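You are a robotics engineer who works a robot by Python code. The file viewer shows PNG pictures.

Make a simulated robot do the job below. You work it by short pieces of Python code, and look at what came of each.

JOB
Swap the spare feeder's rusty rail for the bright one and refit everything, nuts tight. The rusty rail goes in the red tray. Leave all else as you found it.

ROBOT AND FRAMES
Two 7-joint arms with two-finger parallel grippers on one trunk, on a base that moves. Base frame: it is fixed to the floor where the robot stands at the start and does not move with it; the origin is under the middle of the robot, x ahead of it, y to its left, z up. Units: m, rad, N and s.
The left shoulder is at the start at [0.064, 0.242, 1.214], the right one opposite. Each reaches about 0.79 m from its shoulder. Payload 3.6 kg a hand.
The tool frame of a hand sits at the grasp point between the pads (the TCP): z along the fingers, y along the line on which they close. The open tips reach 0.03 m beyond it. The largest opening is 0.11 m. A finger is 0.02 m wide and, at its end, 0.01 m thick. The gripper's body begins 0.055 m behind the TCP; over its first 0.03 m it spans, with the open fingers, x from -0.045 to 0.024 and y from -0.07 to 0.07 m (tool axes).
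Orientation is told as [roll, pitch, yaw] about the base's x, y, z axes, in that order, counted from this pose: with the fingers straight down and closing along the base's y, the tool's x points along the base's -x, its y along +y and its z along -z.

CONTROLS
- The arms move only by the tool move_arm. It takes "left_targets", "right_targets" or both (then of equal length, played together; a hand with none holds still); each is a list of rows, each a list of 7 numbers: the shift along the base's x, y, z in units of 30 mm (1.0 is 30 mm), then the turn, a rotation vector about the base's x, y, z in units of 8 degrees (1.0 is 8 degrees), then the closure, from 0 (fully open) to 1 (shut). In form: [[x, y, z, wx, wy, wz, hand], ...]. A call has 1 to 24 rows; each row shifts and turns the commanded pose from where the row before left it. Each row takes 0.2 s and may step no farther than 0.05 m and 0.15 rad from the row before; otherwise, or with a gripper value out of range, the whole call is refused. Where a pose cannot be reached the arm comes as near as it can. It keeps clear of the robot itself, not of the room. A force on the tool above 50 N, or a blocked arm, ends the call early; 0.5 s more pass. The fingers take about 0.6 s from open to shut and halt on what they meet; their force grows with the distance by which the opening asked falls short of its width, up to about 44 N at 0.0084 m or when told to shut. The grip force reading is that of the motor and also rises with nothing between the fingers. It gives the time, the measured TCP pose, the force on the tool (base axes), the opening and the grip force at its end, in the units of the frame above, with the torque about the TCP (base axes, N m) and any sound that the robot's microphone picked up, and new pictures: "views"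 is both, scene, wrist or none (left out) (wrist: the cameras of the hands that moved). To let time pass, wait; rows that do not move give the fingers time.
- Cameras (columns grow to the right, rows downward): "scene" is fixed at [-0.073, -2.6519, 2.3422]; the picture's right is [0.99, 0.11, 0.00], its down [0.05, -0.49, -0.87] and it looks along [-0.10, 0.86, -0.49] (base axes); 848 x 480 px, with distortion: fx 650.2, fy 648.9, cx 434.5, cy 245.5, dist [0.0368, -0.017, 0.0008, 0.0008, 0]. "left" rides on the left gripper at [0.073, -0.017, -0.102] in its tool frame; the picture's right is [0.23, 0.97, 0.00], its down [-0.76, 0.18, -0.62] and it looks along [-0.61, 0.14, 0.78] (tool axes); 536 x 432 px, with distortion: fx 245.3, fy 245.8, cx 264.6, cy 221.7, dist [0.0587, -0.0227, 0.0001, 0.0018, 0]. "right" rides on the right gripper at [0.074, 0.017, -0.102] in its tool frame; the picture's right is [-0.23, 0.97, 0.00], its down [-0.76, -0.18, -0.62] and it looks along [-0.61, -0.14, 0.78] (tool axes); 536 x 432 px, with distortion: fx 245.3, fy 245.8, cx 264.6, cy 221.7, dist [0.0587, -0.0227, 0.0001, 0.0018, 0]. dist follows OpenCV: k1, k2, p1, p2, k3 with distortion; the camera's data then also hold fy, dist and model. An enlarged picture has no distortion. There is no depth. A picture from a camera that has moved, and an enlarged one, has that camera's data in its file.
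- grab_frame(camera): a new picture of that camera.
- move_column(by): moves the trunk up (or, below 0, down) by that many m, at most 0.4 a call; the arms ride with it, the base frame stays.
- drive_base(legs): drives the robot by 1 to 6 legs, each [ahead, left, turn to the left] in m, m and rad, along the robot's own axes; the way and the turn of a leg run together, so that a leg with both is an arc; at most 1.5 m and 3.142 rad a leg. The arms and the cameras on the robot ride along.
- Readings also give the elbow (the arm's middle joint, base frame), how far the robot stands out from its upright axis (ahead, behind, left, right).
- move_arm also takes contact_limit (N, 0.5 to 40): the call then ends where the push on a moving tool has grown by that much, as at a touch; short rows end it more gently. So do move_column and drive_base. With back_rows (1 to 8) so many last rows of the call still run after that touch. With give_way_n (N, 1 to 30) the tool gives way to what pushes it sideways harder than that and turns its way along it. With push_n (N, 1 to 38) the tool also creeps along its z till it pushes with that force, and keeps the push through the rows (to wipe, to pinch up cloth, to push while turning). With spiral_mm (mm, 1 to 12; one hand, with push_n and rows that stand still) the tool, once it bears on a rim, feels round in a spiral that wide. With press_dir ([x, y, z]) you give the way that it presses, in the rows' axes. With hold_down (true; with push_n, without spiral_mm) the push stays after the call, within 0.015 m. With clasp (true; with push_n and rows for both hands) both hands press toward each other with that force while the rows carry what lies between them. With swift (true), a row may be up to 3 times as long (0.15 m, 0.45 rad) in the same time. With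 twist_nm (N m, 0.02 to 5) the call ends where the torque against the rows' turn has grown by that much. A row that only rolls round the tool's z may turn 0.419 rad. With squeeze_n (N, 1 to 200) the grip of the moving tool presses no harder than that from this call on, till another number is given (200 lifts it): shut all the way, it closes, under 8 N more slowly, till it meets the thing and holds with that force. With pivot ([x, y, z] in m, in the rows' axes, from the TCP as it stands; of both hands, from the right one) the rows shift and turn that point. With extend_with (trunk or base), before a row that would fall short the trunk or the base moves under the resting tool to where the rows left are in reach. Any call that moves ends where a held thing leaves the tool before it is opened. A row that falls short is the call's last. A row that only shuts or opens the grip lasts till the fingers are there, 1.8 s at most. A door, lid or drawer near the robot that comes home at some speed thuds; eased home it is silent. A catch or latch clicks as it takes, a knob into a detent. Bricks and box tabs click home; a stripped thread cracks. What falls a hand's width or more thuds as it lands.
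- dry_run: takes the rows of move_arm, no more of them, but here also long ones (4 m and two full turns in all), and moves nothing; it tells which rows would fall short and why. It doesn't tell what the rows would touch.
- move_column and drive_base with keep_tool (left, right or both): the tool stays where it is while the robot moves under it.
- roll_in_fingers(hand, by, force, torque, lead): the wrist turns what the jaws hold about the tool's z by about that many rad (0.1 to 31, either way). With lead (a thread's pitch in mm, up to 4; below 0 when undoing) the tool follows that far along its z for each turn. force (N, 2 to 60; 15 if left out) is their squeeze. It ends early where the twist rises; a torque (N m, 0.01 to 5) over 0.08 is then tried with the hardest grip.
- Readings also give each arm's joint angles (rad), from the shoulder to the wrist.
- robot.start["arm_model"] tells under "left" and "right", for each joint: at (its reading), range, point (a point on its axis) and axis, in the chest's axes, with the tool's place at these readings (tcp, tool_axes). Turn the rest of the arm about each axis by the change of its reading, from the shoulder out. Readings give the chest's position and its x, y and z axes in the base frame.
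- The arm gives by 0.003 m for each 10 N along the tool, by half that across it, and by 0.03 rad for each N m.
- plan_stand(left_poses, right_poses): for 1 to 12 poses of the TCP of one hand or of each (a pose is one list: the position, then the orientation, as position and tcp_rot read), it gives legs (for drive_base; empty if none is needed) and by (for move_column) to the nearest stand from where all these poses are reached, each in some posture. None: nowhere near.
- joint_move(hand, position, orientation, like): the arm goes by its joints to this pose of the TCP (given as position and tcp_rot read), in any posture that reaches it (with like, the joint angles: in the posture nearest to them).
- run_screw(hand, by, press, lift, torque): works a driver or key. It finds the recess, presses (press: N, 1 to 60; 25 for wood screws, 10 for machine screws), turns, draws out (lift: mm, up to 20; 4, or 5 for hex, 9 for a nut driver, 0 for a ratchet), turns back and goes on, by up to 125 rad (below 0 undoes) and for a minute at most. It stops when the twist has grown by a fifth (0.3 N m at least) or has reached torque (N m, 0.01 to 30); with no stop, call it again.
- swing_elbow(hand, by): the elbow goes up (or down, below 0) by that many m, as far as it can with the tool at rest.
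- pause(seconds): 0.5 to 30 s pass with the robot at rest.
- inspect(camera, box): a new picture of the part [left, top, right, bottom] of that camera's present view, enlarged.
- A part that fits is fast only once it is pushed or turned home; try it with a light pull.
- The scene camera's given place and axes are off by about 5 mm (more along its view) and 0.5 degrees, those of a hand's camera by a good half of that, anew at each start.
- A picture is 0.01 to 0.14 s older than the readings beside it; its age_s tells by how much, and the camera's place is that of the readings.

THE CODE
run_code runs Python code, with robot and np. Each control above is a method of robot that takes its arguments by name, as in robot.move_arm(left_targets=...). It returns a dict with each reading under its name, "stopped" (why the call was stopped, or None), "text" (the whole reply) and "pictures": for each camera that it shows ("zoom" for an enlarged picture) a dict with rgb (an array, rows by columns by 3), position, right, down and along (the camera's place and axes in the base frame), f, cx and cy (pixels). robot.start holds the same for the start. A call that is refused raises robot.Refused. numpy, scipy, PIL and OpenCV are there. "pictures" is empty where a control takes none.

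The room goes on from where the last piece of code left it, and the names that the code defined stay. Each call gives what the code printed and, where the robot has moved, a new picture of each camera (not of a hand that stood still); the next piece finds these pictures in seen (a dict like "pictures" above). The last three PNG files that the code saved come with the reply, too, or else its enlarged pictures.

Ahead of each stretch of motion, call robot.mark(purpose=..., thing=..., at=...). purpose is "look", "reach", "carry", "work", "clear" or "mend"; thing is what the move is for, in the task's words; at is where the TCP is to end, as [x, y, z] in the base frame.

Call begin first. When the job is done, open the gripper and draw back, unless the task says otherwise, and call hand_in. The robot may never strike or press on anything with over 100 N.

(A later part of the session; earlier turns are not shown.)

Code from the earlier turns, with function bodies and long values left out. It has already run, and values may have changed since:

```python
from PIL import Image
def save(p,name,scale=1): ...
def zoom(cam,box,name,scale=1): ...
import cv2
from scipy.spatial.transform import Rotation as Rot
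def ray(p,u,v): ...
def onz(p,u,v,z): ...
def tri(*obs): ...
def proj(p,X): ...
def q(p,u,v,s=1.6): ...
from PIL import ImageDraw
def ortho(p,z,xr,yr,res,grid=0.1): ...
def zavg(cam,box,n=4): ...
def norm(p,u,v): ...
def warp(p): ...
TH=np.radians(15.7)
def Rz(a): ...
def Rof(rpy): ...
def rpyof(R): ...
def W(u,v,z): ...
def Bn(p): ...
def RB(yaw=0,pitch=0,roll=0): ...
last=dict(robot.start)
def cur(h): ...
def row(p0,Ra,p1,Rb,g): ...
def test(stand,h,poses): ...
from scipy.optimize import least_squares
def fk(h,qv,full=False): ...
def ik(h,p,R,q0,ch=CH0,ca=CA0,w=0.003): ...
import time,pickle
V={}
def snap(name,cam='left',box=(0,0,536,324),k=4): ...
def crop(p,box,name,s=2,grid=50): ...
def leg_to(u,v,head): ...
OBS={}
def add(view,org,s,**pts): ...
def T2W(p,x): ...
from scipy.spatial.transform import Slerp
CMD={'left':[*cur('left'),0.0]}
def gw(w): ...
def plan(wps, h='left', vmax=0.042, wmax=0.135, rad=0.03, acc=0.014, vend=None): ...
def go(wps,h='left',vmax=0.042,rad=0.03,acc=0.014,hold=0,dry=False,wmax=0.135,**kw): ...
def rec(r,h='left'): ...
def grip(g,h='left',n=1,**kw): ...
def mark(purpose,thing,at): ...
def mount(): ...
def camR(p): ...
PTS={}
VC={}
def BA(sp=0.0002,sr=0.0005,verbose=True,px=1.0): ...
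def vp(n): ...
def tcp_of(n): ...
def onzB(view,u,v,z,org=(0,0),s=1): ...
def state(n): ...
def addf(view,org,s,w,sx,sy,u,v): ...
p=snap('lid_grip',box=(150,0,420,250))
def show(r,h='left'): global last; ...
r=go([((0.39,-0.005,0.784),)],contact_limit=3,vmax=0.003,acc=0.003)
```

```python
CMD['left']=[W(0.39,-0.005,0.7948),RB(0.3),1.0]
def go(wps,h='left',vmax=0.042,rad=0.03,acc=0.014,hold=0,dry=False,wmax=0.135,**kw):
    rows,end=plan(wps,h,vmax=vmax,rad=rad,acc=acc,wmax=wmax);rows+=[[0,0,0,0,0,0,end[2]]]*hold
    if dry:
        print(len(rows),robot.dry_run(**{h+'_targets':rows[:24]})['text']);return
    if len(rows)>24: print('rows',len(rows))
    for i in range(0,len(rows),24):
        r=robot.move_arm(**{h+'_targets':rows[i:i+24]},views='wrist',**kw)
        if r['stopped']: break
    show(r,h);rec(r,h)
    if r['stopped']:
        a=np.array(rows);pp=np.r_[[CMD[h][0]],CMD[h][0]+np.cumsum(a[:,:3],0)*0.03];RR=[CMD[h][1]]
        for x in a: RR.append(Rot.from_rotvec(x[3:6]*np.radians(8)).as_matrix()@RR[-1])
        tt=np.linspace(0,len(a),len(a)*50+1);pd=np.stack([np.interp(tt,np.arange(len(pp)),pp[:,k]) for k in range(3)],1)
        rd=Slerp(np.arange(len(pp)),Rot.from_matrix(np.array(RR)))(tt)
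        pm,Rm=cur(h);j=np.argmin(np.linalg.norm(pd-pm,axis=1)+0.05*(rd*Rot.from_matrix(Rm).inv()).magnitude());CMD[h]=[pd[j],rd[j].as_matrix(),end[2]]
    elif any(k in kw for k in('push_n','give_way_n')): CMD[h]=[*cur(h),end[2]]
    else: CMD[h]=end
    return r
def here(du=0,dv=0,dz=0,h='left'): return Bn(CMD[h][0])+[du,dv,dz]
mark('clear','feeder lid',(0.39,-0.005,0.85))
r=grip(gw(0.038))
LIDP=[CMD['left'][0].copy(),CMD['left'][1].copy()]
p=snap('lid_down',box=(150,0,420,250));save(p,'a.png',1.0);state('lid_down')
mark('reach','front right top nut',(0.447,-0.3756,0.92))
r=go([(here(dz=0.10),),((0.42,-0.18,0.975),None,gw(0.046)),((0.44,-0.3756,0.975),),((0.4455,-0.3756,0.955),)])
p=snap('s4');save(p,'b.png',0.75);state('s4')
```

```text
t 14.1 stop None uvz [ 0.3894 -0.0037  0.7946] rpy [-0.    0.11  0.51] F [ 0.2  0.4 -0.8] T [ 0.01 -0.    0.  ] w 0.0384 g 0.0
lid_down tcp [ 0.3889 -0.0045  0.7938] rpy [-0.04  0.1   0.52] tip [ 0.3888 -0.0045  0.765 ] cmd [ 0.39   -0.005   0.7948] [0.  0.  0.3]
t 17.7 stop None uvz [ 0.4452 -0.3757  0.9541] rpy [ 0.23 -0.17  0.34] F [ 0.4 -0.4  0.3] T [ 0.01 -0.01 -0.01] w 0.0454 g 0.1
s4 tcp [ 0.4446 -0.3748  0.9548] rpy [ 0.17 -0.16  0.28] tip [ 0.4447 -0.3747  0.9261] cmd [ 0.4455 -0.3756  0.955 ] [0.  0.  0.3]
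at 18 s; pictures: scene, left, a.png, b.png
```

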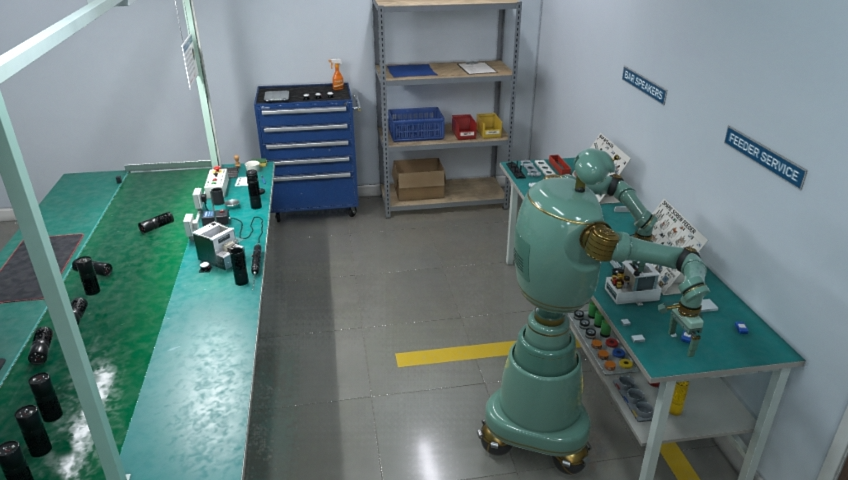

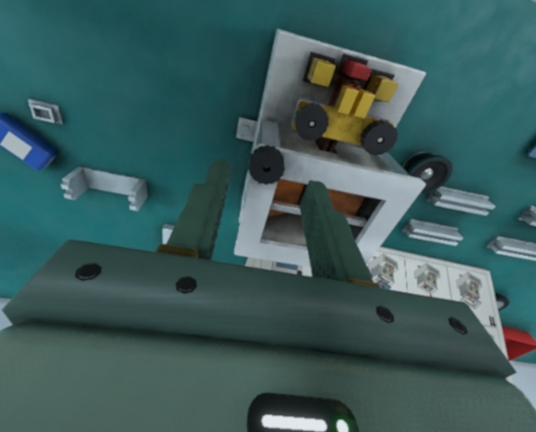

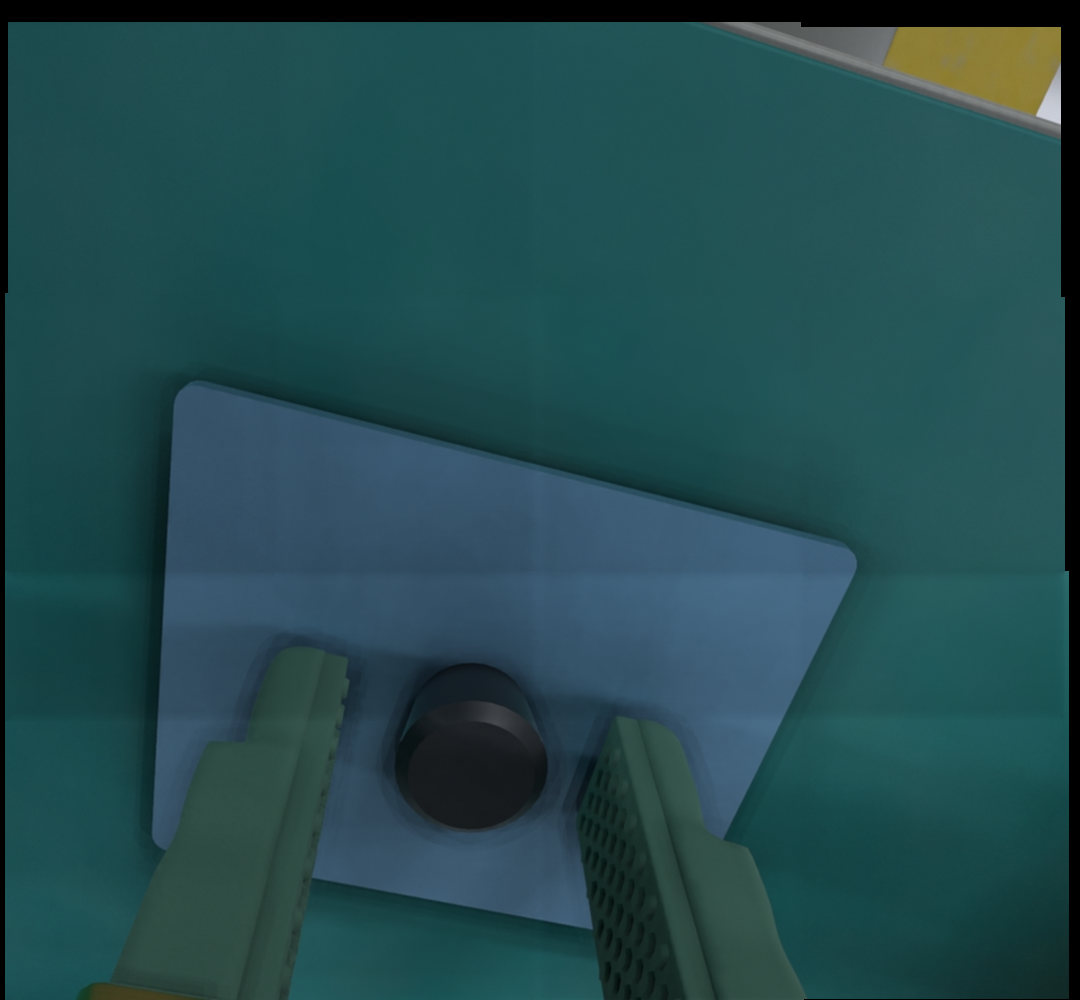

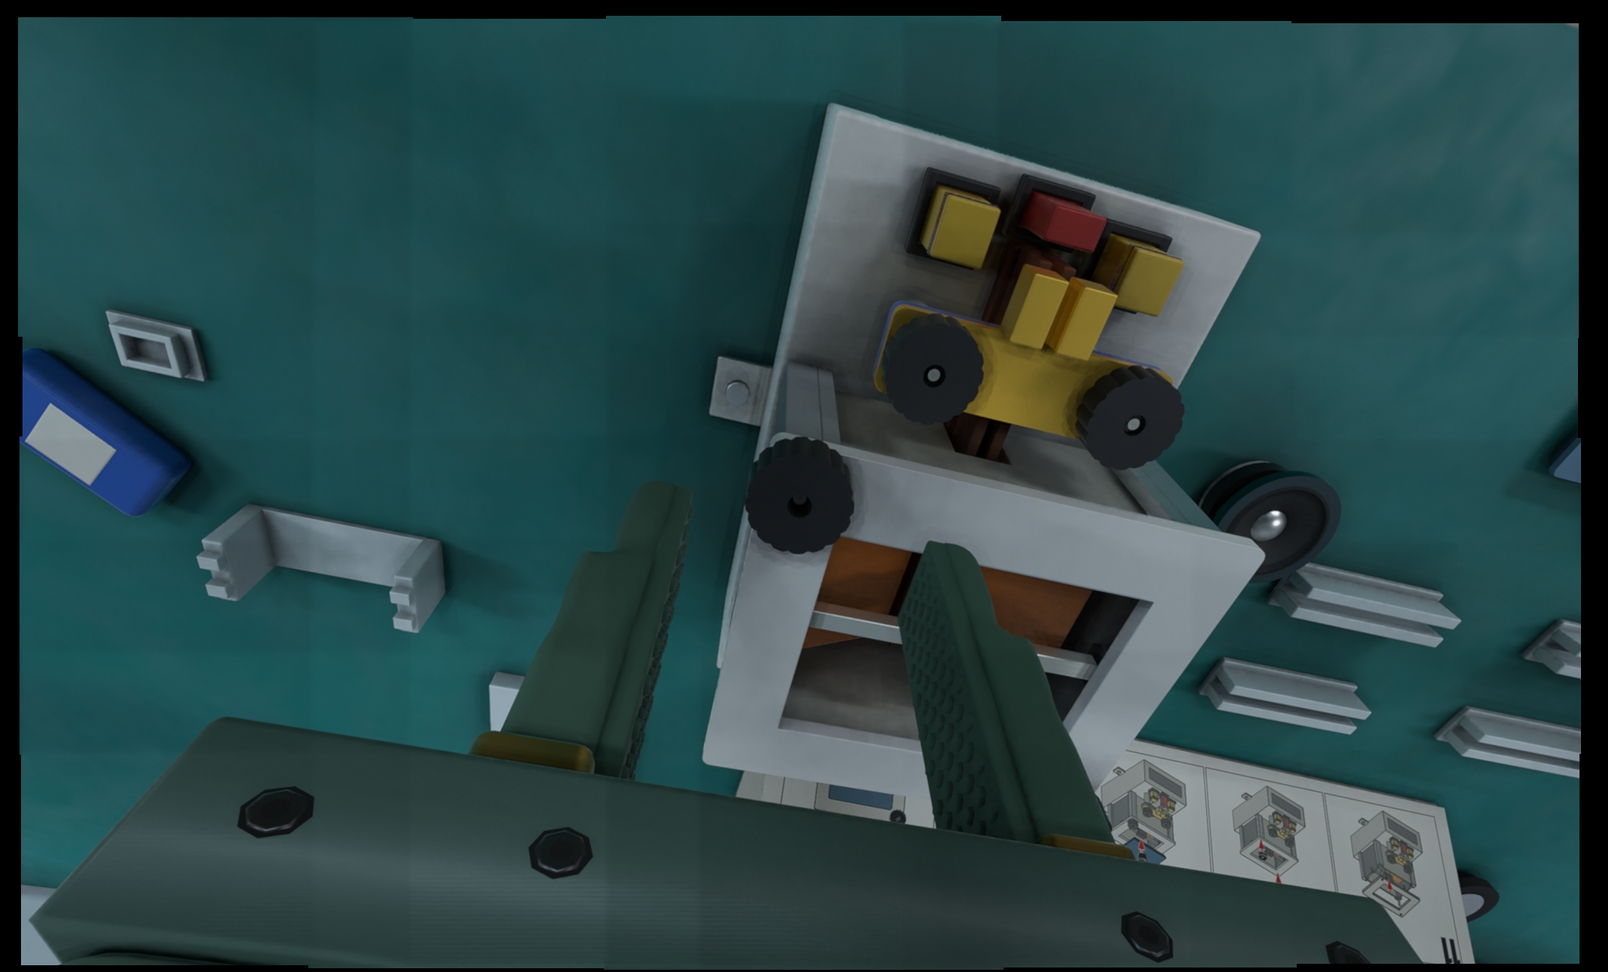

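```python
def gray(n):
    if 'g' not in V[n]: V[n]['g']=np.log(V[n]['rgb'].astype(np.float32)+8)
    return V[n]['g']
def projv(p,X):
    c=np.atleast_2d(X)-p['position'];z=c@p['along'];return np.stack([c@p['right']/z*p['f']+p['cx'],c@p['down']/z*p['f']+p['cy']],1)
def backz(p,uv,z):
    uv=np.atleast_2d(uv);d=((uv[:,:1]-p['cx'])/p['f'])*p['right']+((uv[:,1:]-p['cy'])/p['f'])*p['down']+p['along']
    return p['position']+d*((z-p['position'][2])/d[:,2:])
def match(k,ref,new,sr=16,hw=11,pn=None):
    pr=vp(ref);pn=pn or vp(new);z=PTS[k][2];X=backz(pr,np.array(OBS[k][ref]),z)[0];c=projv(pn,X)[0]
    Hh,Ww=gray(new).shape[:2];ci=np.round(c).astype(int);m=sr+hw
    if (X-pn['position'])@pn['along']<0.02 or not(m+26<=ci[0]<Ww-m-26 and m+26<=ci[1]<Hh-m-4): return None
    gx,gy=np.meshgrid(np.arange(-hw,hw+1),np.arange(-hw,hw+1));uv=np.stack([gx.ravel()+c[0],gy.ravel()+c[1]],1)
    ur=projv(pr,backz(pn,uv,z)).astype(np.float32)
    T=cv2.remap(gray(ref),ur[:,0].reshape(gx.shape),ur[:,1].reshape(gx.shape),cv2.INTER_CUBIC)
    S_=gray(new)[ci[1]-m:ci[1]+m+1,ci[0]-m:ci[0]+m+1]
    N=cv2.matchTemplate(S_,T,cv2.TM_CCOEFF_NORMED);y,x=np.unravel_index(N.argmax(),N.shape)
    if x in(0,2*sr) or y in(0,2*sr): return None
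    Hs=np.array([[N[y,x-1]-2*N[y,x]+N[y,x+1],(N[y+1,x+1]+N[y-1,x-1]-N[y+1,x-1]-N[y-1,x+1])/4],[0,N[y-1,x]-2*N[y,x]+N[y+1,x]]]);Hs[1,0]=Hs[0,1]
    if np.linalg.eigvalsh(Hs).max()>-0.002: return None
    d=-np.linalg.solve(Hs,[(N[y,x+1]-N[y,x-1])/2,(N[y+1,x]-N[y-1,x])/2])
    return N[y,x],np.array([ci[0]+x-sr,ci[1]+y-sr])+d.clip(-1,1)
DEAD={'knob'}
def track(new,thr=0.9,sr=16,keys=None):
    pn=vp(new);got={}
    for k in (keys or PTS):
        if k in DEAD or new in OBS[k]: continue
        X=W(*PTS[k]);dn=X-pn['position'];dn/=np.linalg.norm(dn)
        refs=sorted(OBS[k],key=lambda v:-dn@((X-V[v]['position'])/np.linalg.norm(X-V[v]['position'])))[:2]
        ms=[m for m in (match(k,rf,new,sr=sr,pn=pn) for rf in refs) if m is not None and m[0]>thr]
        if ms: got[k]=ms[0][1]
    return got
def resect(new,got,sp=0.001,sr=0.0012):
    ks=list(got);X=np.array([W(*PTS[k]) for k in ks]);uv=np.array([got[k] for k in ks])
    def f(d):
        VC[new]=d;return np.r_[((projv(vp(new),X)-uv)/0.7).ravel(),d[:3]/sp,d[3:]/sr]
    s=least_squares(f,np.zeros(6),x_scale=1e-3,loss='cauchy',f_scale=2.5);f(s.x)
    res=np.linalg.norm(s.fun[:-6].reshape(-1,2),axis=1)*0.7
    return {k:r for k,r in zip(ks,res)}
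def locate(new,keep=True,sr=16):
    got=track(new,sr=sr)
    if len(got)<2: print('few',list(got));state(new);return
    res=resect(new,got);good=[k for k in got if res[k]<2.0]
    if keep:
        for k in good: OBS[k][new]=tuple(got[k])
    print(new,'n',len(good),'/',len(got),'rms',np.sqrt(np.mean([res[k]**2 for k in good])).round(2),'corr',(VC[new]*1e3).round(1));state(new)
def harvest(ref,others,zr=(0.745,0.905),n=150,mask=None,thr=0.93):
    g=cv2.cvtColor(V[ref]['rgb'],cv2.COLOR_RGB2GRAY);g=np.log(g.astype(np.float32)+15)
    mk=(cv2.erode((V[ref]['rgb'].sum(2)>0).astype(np.uint8),np.ones((41,41))))
    if mask is not None: mk*=mask
    cs=cv2.goodFeaturesToTrack(g,n,0.01,14,mask=mk,blockSize=7)[:,0];pr=vp(ref);po={o:vp(o) for o in others};cnt=0
    ex=np.array([o[ref] for o in OBS.values() if ref in o]+[(-99,-99)])
    gx,gy=np.meshgrid(np.arange(-10,11),np.arange(-10,11));zs=np.arange(*zr,0.0007)
    for c in cs:
        if np.linalg.norm(ex-c,axis=1).min()<10: continue
        uv=np.stack([gx.ravel()+c[0],gy.ravel()+c[1]],1).astype(np.float32)
        T=cv2.remap(gray(ref),uv[None,:,0],uv[None,:,1],cv2.INTER_LINEAR)[0];T=T-T.mean(0);T/=np.linalg.norm(T)
        Xs=np.concatenate([backz(pr,uv,z) for z in zs]);sc_=[]
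        for o in others:
            ur=projv(po[o],Xs).astype(np.float32).reshape(len(zs),-1,2)
            P_=cv2.remap(gray(o),ur[...,0],ur[...,1],cv2.INTER_LINEAR);P_=P_-P_.mean(1,keepdims=True)
            sc_.append((P_*T).sum((1,2))/(np.linalg.norm(P_,axis=(1,2))+0.05))
        sc_=np.array(sc_);tot=np.clip(sc_-0.75,0,1).sum(0);j=tot.argmax()
        if (sc_[:,j]>0.85).sum()<2: continue
        k='%s_%d_%d'%(ref,c[0],c[1]);OBS[k]={ref:(float(c[0]),float(c[1]))};PTS[k]=Bn(backz(pr,c,zs[j])[0])
        for o in others:
            m=match(k,ref,o,sr=4,pn=po[o])
            if m is not None and m[0]>thr: OBS[k][o]=tuple(m[1])
        ok=len(OBS[k])>=3
        if ok:
            X,e=tri(*[(vp(v),*x) for v,x in OBS[k].items()]);ok=max(e)<0.00035;PTS[k]=Bn(X)
            dirs=np.array([(X-V[v]['position'])/np.linalg.norm(X-V[v]['position']) for v in OBS[k]]);ok=ok and (dirs@dirs.T).min()<np.cos(0.12)
        if ok: cnt+=1
        else: del OBS[k],PTS[k]
    print('harvested',cnt)
locate('s4');locate('lid_grip');locate('s3')
t=time.time();harvest('s4',['s1','s2','s3','start'],n=220);harvest('s2',['s1','s4','s3','start'],n=220);print(time.time()-t)
def plotpts(n,name,s=0.75):
    im=Image.fromarray(V[n]['rgb']);d=ImageDraw.Draw(im)
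    for k,o in OBS.items():
        if n in o and k in PTS: u,v=o[n];d.ellipse([u-4,v-4,u+4,v+4],outline=(255,0,255));d.text((u+5,v),'%d'%round(PTS[k][2]*1000),fill=(255,255,0))
    im.resize((int(im.width*s),int(im.height*s)),Image.LANCZOS).save(name)
plotpts('s4','a.png',0.9);print(len(PTS))
```

```text
s4 n 19 / 21 rms 0.61 corr [ 1.7 -0.1 -0.6  0.2  0.1  0.2]
s4 tcp [ 0.4461 -0.3753  0.9542] rpy [ 0.18 -0.15  0.29] tip [ 0.4462 -0.3752  0.9255] cmd [ 0.4455 -0.3756  0.955 ] [0.  0.  0.3]
lid_grip n 8 / 8 rms 0.48 corr [ 0.5  0.9  0.8 -1.5  0.3 -0. ]
lid_grip tcp [ 0.4949 -0.3176  0.9258] rpy [-0.01  0.12  0.49] tip [ 0.4949 -0.3176  0.8971] cmd [ 0.4455 -0.3756  0.955 ] [0.  0.  0.3]
s3 n 2 / 2 rms 0.22 corr [-0.4  0.  -0.1 -0.   0.2  0.1]
s3 tcp [ 0.495  -0.3184  0.9264] rpy [0.05 0.03 0.49] tip [ 0.4949 -0.3184  0.8977] cmd [ 0.4455 -0.3756  0.955 ] [0.  0.  0.3]
harvested 17
harvested 4
10.768812656402588
56
at 18 s; pictures: a.png
```

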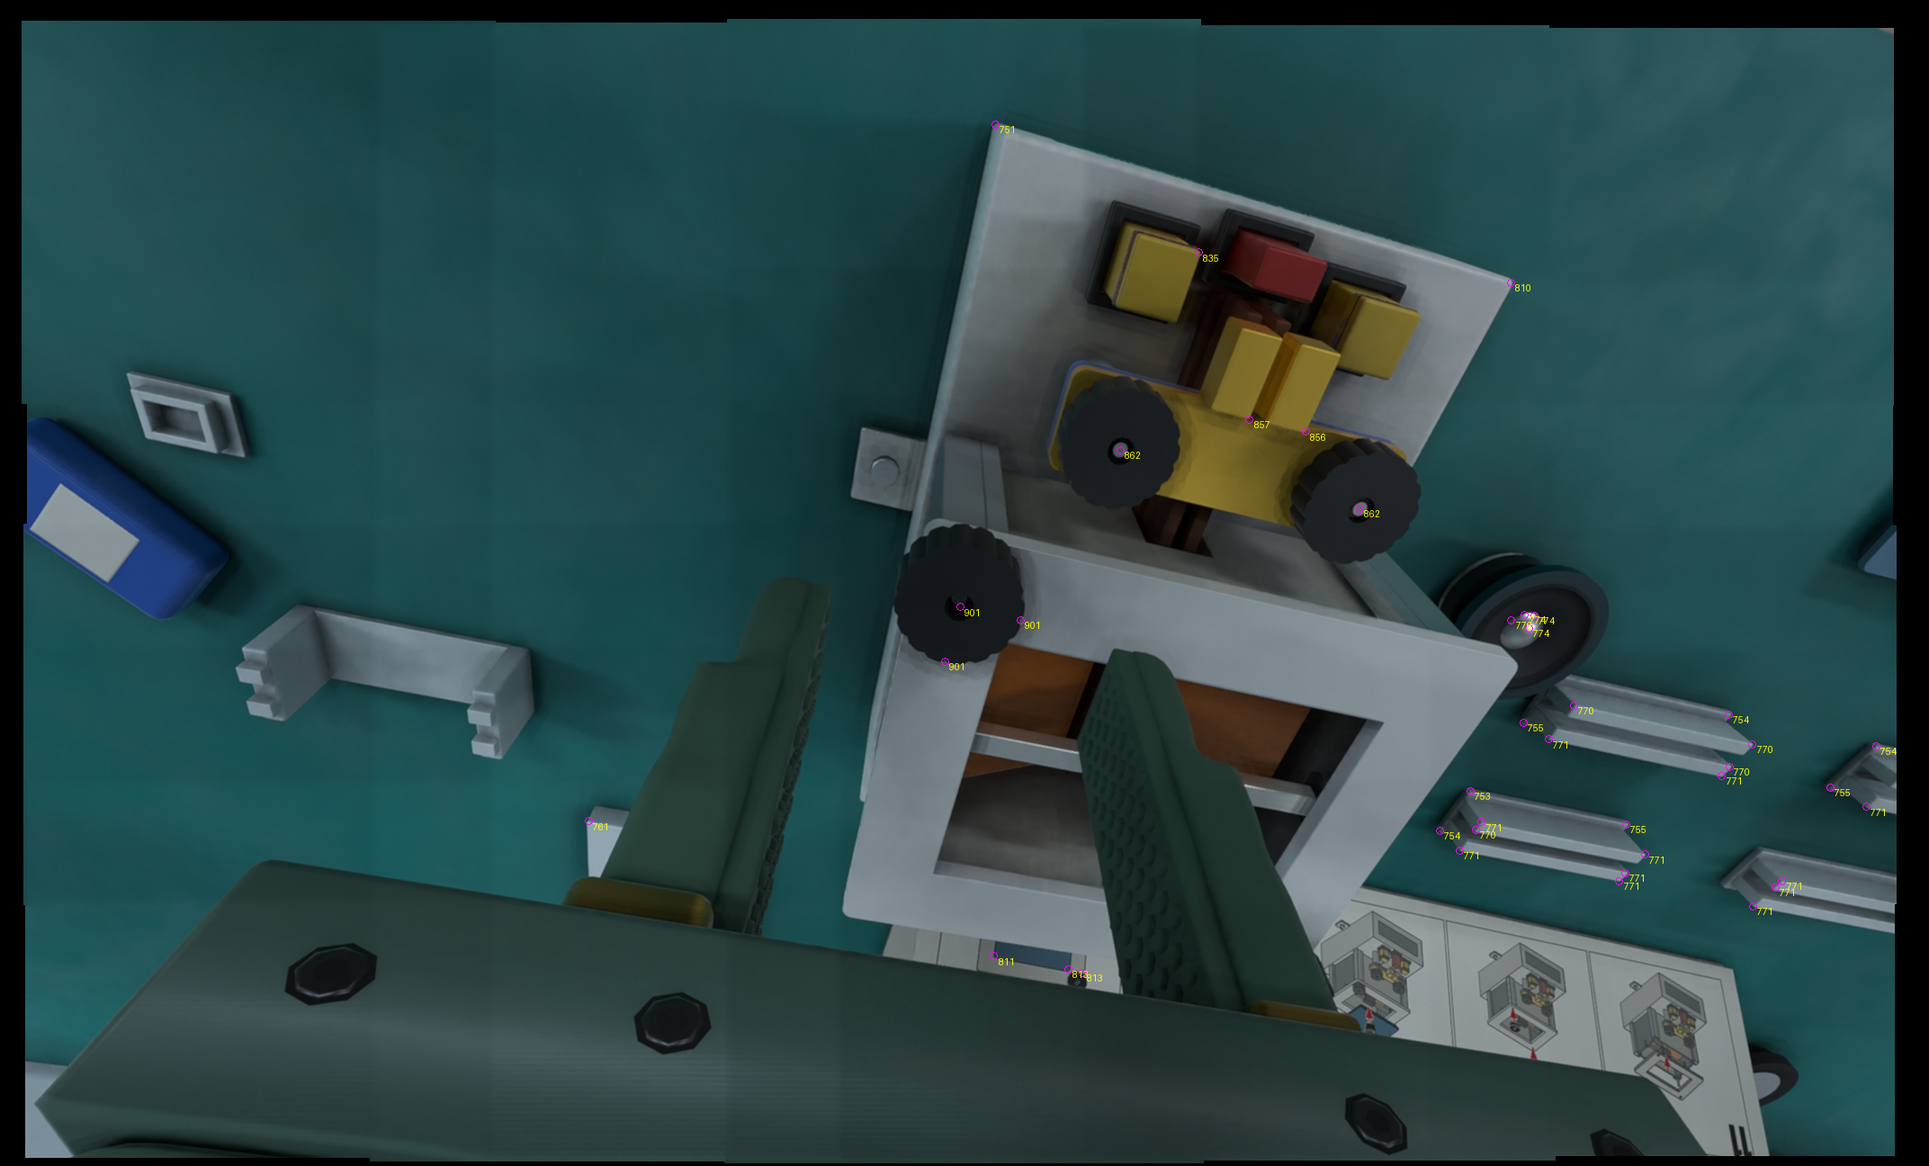

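```python
for k in list(PTS):
    if np.linalg.norm(PTS[k][:2]-[0.492,-0.173])<0.03: del PTS[k],OBS[k]
crop(V['s4'],(20,390,640,870),'a.png',2.4)
crop(V['s4'],(920,120,1700,660),'b.png',2.2)
a=crop(V['s1'],(160,420,560,760),None,2.4);b=crop(V['s2'],(20,440,460,680),None,2.4)
im=Image.new('RGB',(1060,1400));im.paste(a,(0,0));im.paste(b,(0,820));im.save('c.png')
```

```text
at 18 s; pictures: a.png, b.png, c.png
```

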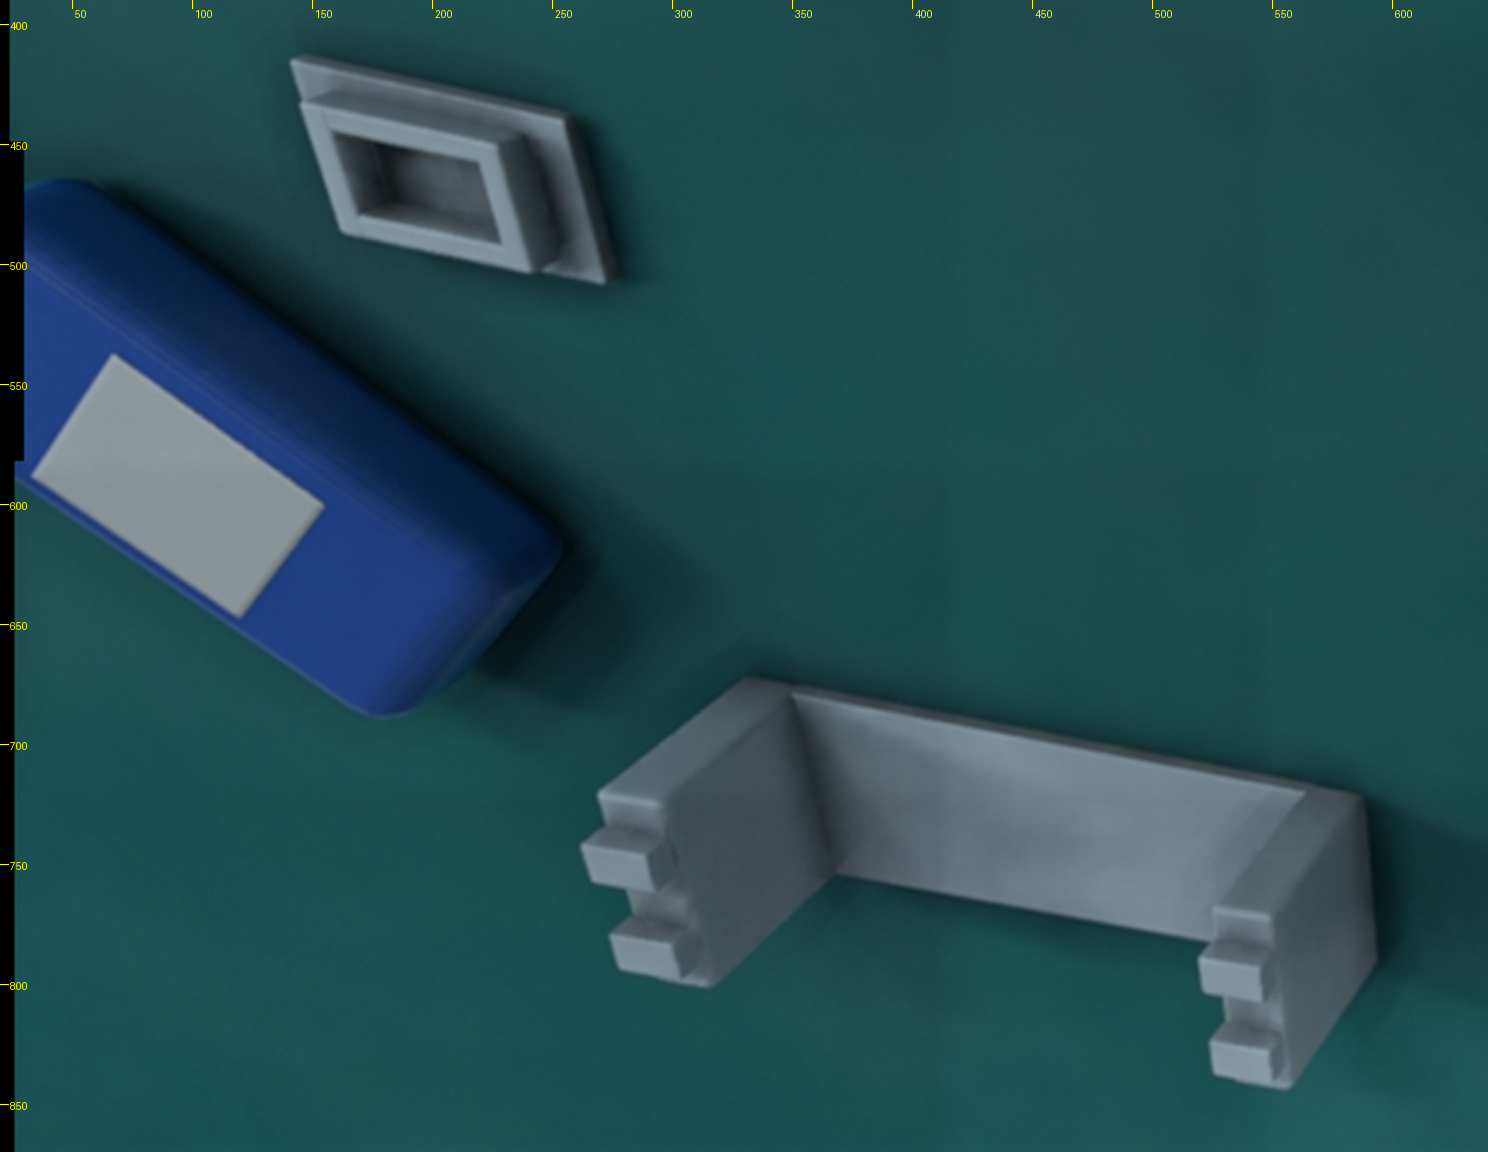

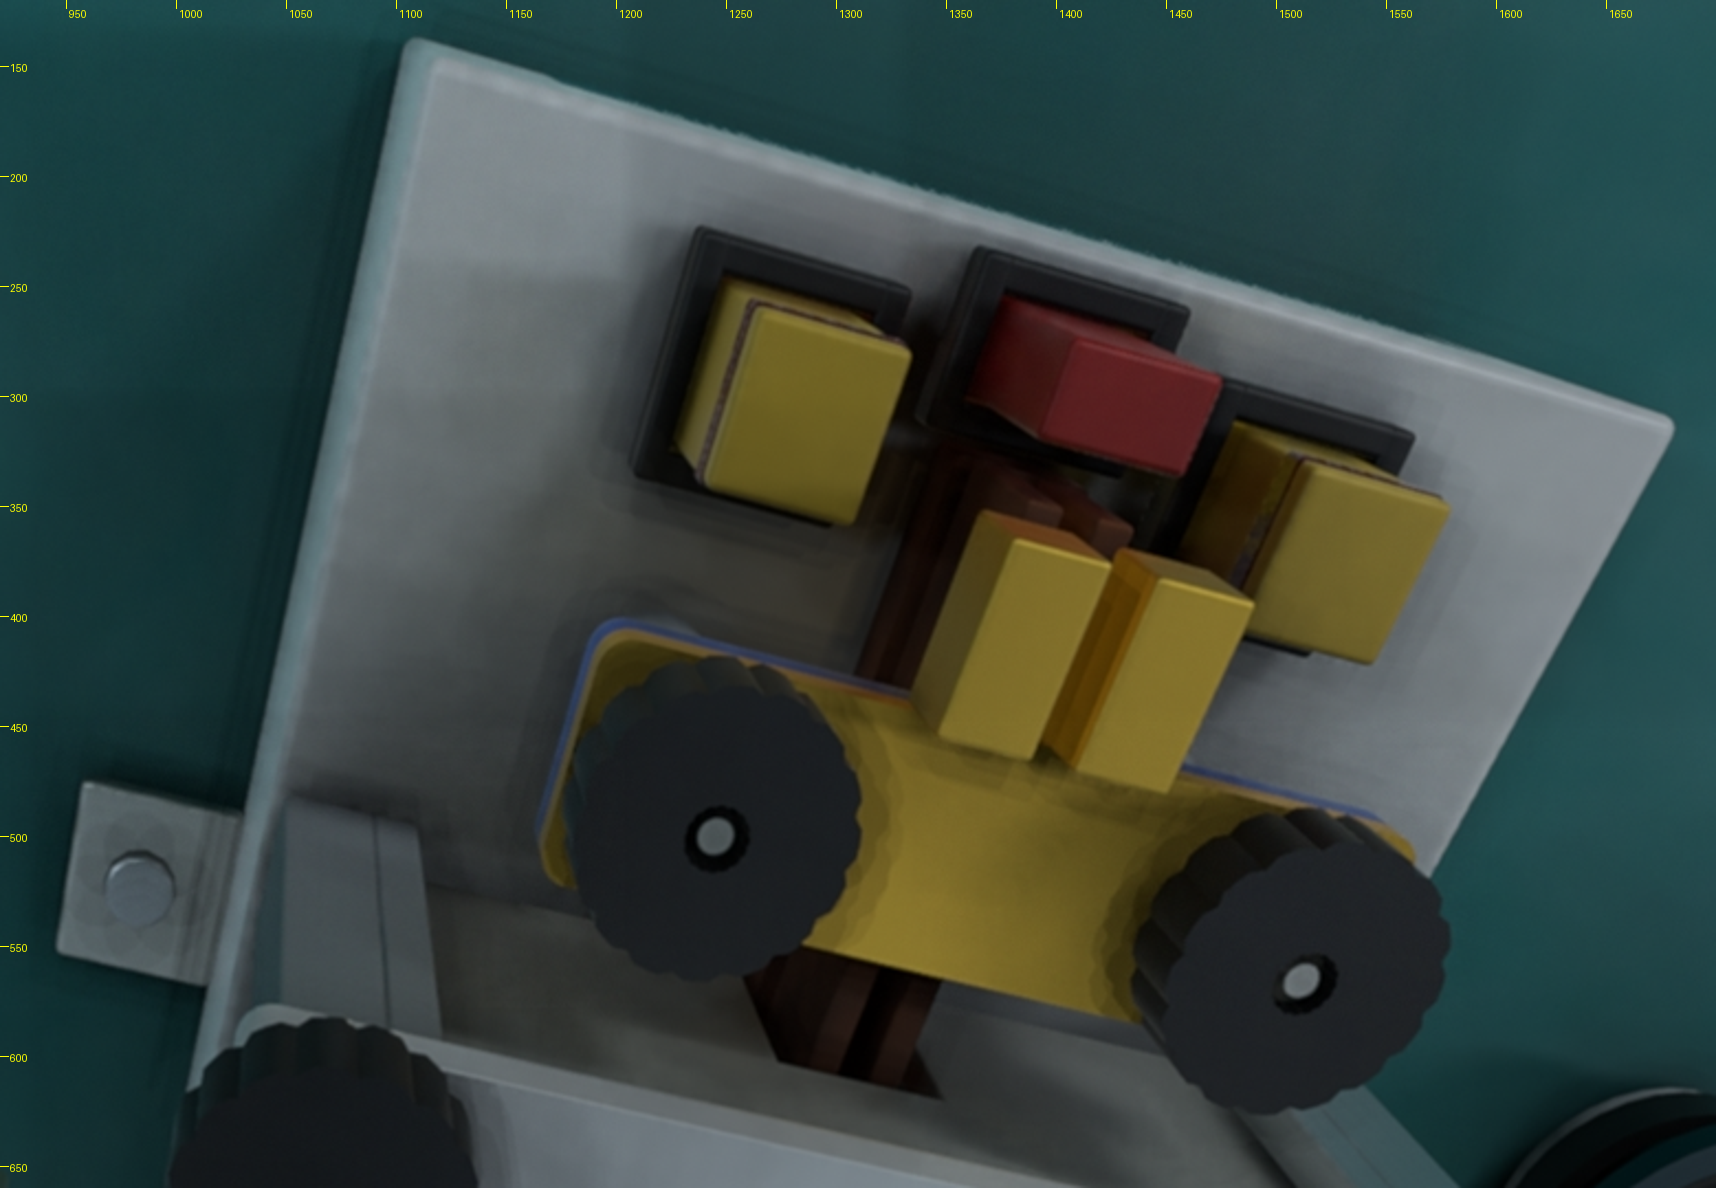

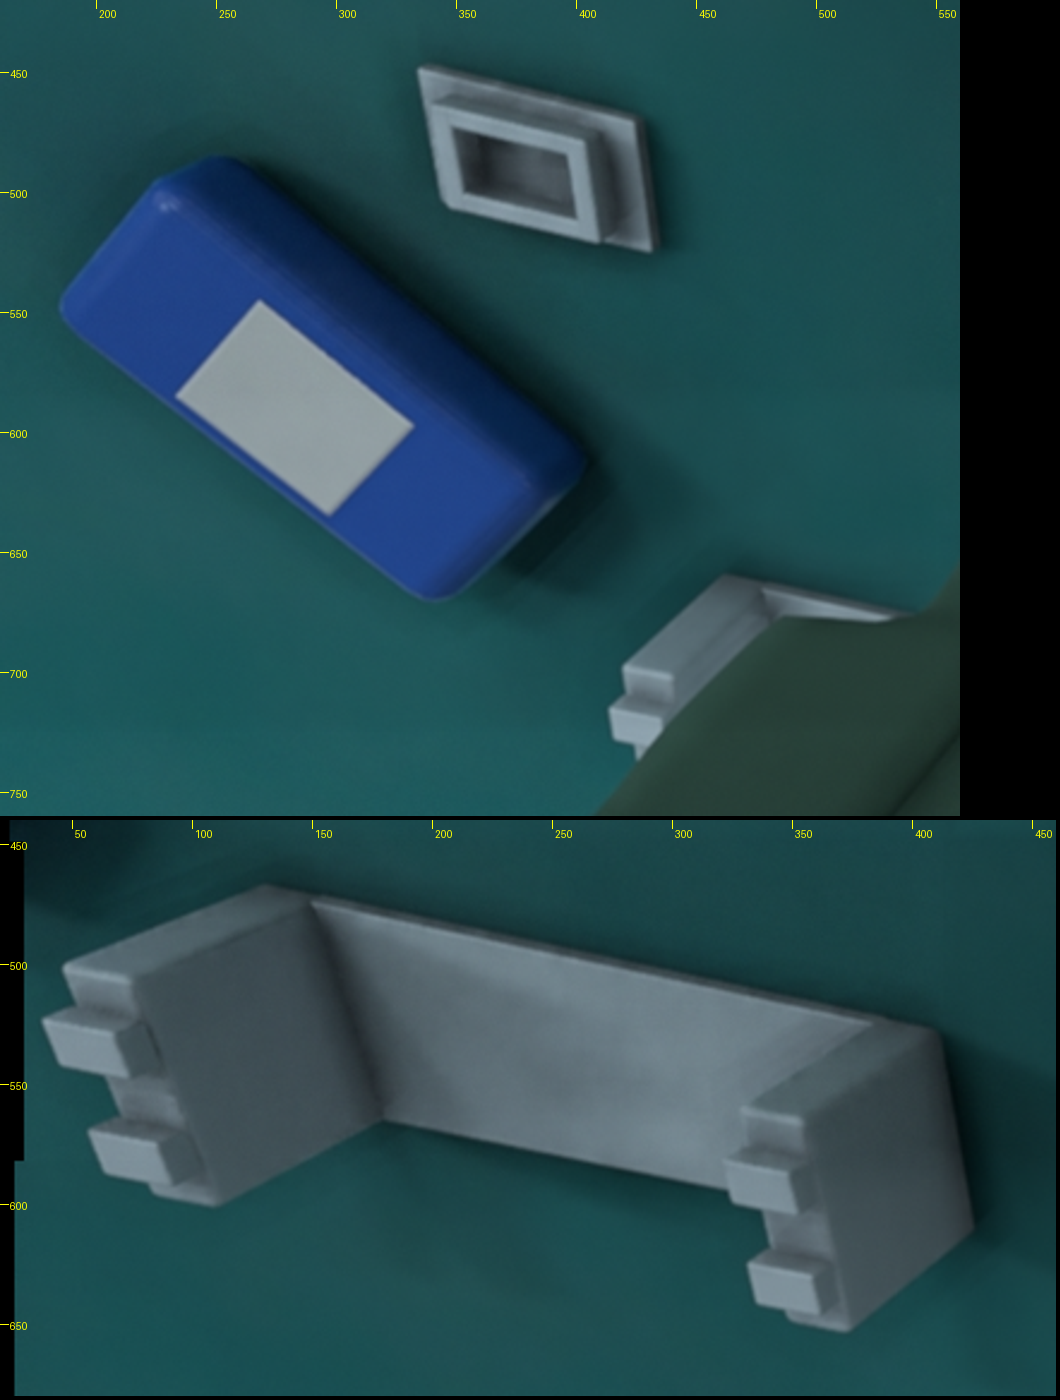

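```python
add('s4',(20,390),2.4,bl1=(114,353),bl2=(325,506),bl3=(240,618),so1=(290,60),so2=(605,283),so3=(330,129),so4=(502,245),crRF=(598,794),crR1F=(581,845),crR1R=(592,881),crR2F=(609,934),crR2R=(619,968),crLF=(1213,907),crL1F=(1199,957),crL1R=(1260,1000),crL2F=(1210,1040),crL2R=(1214,1073),crLR=(1289,1088),crRR=(711,987))
add('s1',(160,420),2.4,bl1=(260,299),bl2=(414,426),bl3=(329,516),so1=(418,68),so2=(653,252),so3=(451,126),so4=(577,220),crRF=(622,665),crR1F=(609,708),crR1R=(614,738))
add('s2',(20,440-820/2.4),2.4,crRF=(63,967),crR1F=(42,1019),crR1R=(59,1064),crR2F=(88,1130),crR2R=(104,1172),crLF=(741,1107),crL1F=(724,1160),crL1R=(797,1213),crL2F=(747,1262),crL2R=(756,1302),crLR=(848,1332),crRR=(216,1206))
add('s4',(920,120),2.2,earF=(83,781),earR=(56,952),yR_RL=(852,525),yR_FR=(757,304),yL_FL=(1450,509),yL_RL=(1372,664),yL_FR=(1307,462),red_FL=(1222,377),red_RL=(1185,476),red_FR=(1076,339),sockR=(699,227),sockM=(978,246),sockL=(1414,435),bTFR=(435,60),tabL_FL=(1254,603),tabL_FR=(1159,578),tabR_FL=(1112,565),tabR_FR=(1017,538))
add('s1',(950,240),1.6,earF=(67,438),earR=(46,535),yL_FL=(815,331),yL_RL=(777,411),yL_FR=(742,309),red_FL=(691,268),red_RL=(673,313),red_FR=(619,245),sockR=(424,168),sockM=(572,183),sockL=(806,287),tabR_FR=(577,346))
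add('start',(20,480),2,yL_FL=(807,335),yL_RL=(846,416),yL_FR=(718,340),red_FL=(613,322),red_RL=(637,371),red_FR=(529,326),tabR_FR=(483,460))
BA(0.0007,0.001)
for k in ['nutA','studA','nutB','studR','studL','crRF','crR1F','crR1R','crR2F','crLF','crL1F','crL1R','crL2F','crLR','earF','yL_FL','yL_FR','red_FL','red_FR','red_RL','tabR_FR','sockR']: print(k,PTS[k])
state('s4')
crop(V['s4'],(880,560,1720,1080),'a.png',2.0)
```

```text
rms px 0.37 cost 42.1 finger res [ 0.4  0.5  0.2  1.8  0.8  0.6 -0.4  0.  -1.  -0.4  0.8 -0.2  0.4 -2.4
  0.4  0.  -1.6 -0.5]
dt(tool) mm [ 0.53 -0.09  1.05] sd [0.38 1.01 1.24] dr mrad [ 0.8 -2.9 -4.4] [3.2 2.3 1.6] L,a,dw [0.0289 0.0098 0.0008] [0.0015 0.0001 0.0002]
{'lid_grip': [0.1, 0.5, 0.6, -0.4, 0.3, 0.1], 's1': [0.2, -0.1, 0.3, 0.0, -1.1, -0.2], 's2': [-0.2, -0.2, -0.0, 0.5, 0.6, -0.3], 's3': [-1.1, 0.1, -0.1, -0.2, 0.1, -0.6], 's4': [1.4, -0.1, -0.6, 0.4, 0.2, 0.3], 'start': [-0.2, -0.1, -0.1, -0.3, -0.2, 0.3]}
bad []
nutA [ 0.4463 -0.3751  0.9015]
studA [ 0.4465 -0.3755  0.8963]
nutB [ 0.54   -0.2606  0.9023]
studR [ 0.4217 -0.346   0.8625]
studL [ 0.4213 -0.2901  0.8626]
crRF [ 0.5765 -0.599   0.7843]
crR1F [ 0.5809 -0.5987  0.79  ]
crR1R [ 0.5863 -0.5986  0.7903]
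crR2F [ 0.5949 -0.5986  0.79  ]
crLF [ 0.5755 -0.5225  0.7847]
crL1F [ 0.5806 -0.5229  0.7896]
crL1R [ 0.5861 -0.5156  0.7893]
crL2F [ 0.5941 -0.5225  0.7901]
crLR [ 0.605  -0.5152  0.7845]
earF [ 0.461  -0.4034  0.7598]
yL_FL [ 0.3858 -0.2852  0.8363]
yL_FR [ 0.3857 -0.2993  0.8364]
red_FL [ 0.3813 -0.3115  0.8399]
red_FR [ 0.3815 -0.3248  0.8398]
red_RL [ 0.3887 -0.3113  0.8405]
tabR_FR [ 0.3948 -0.3289  0.8563]
sockR [ 0.3827 -0.3543  0.8126]
s4 tcp [ 0.4458 -0.3752  0.9542] rpy [ 0.19 -0.15  0.3 ] tip [ 0.4459 -0.3751  0.9252] cmd [ 0.4455 -0.3756  0.955 ] [0.  0.  0.3]
at 18 s; pictures: a.png
```

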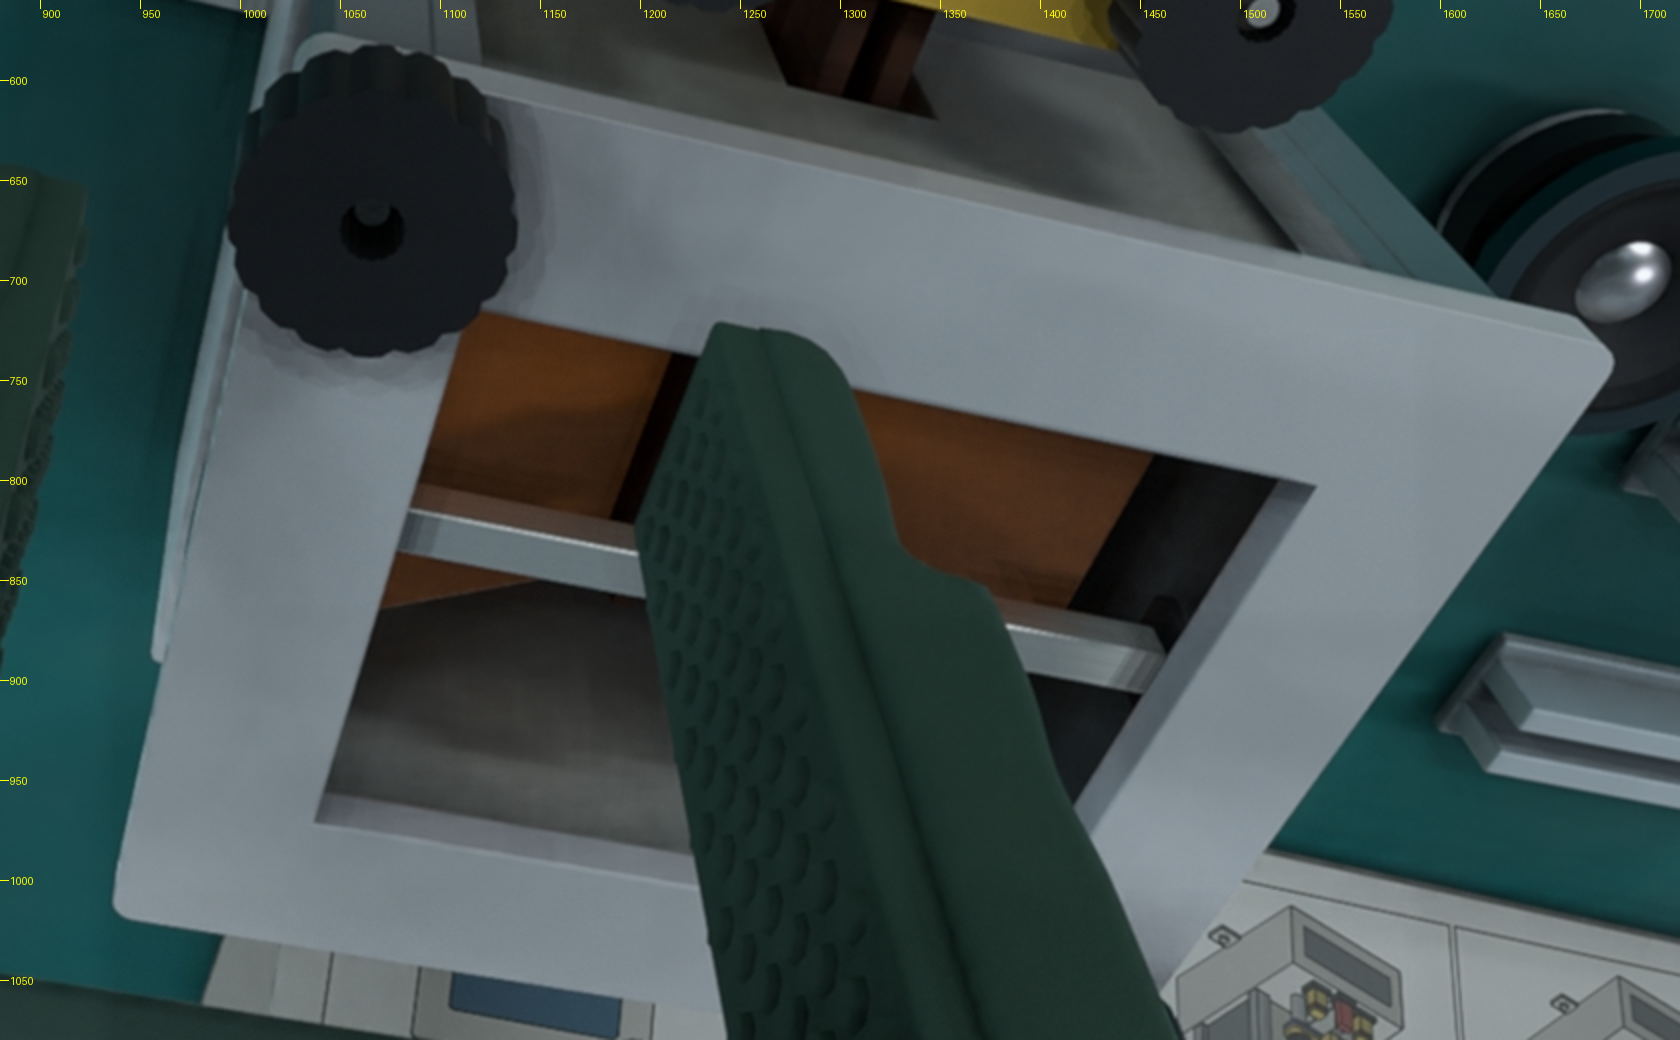

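```python
for z in (0.886,0.888,0.890,0.892): print(z,onzB('s2',1000,505,z,(640,10),1.8),onzB('s4',800,163,z,(880,560),2),onzB('s4',800,143,z-0.005,(880,560),2),onzB('start',400,813,z,(20,480),2))
add('s4',(880,560),2,frIFL=(1318,486),frIRR=(315,822))
addf('s4',(880,560),2,0.0457,1,1,715,320)
mark('reach','front right top nut',(0.4464,-0.3753,0.921))
r=go([((0.4466,-0.3756,0.921),RB(0.3),gw(0.038))],vmax=0.02,acc=0.01)
p=snap('s5',box=(150,0,420,250));save(p,'a.png',1.2);locate('s5')
```

```text
0.886 [ 0.4368 -0.3056  0.886 ] [ 0.4381 -0.3368  0.886 ] [ 0.4382 -0.3359  0.881 ] [ 0.4389 -0.3472  0.886 ]
0.888 [ 0.4366 -0.3059  0.888 ] [ 0.4373 -0.3375  0.888 ] [ 0.4374 -0.3365  0.883 ] [ 0.4374 -0.3449  0.888 ]
0.89 [ 0.4364 -0.3062  0.89  ] [ 0.4366 -0.3382  0.89  ] [ 0.4367 -0.3372  0.885 ] [ 0.4359 -0.3426  0.89  ]
0.892 [ 0.4362 -0.3065  0.892 ] [ 0.4358 -0.3388  0.892 ] [ 0.4359 -0.3379  0.887 ] [ 0.4345 -0.3403  0.892 ]
t 19.2 stop None uvz [ 0.4468 -0.3752  0.9188] rpy [ 0.23 -0.11  0.34] F [ 0.4  0.6 -0.1] T [0.01 0.02 0.  ] w 0.0385 g 0.0
s5 n 19 / 22 rms 0.91 corr [ 1.8  0.3  0.2 -0.8  0.6 -2.6]
s5 tcp [ 0.4473 -0.3757  0.9194] rpy [ 0.2  -0.09  0.25] tip [ 0.4473 -0.3756  0.8905] cmd [ 0.4466 -0.3756  0.921 ] [0.  0.  0.3]
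at 19 s; pictures: scene, left, a.png
```

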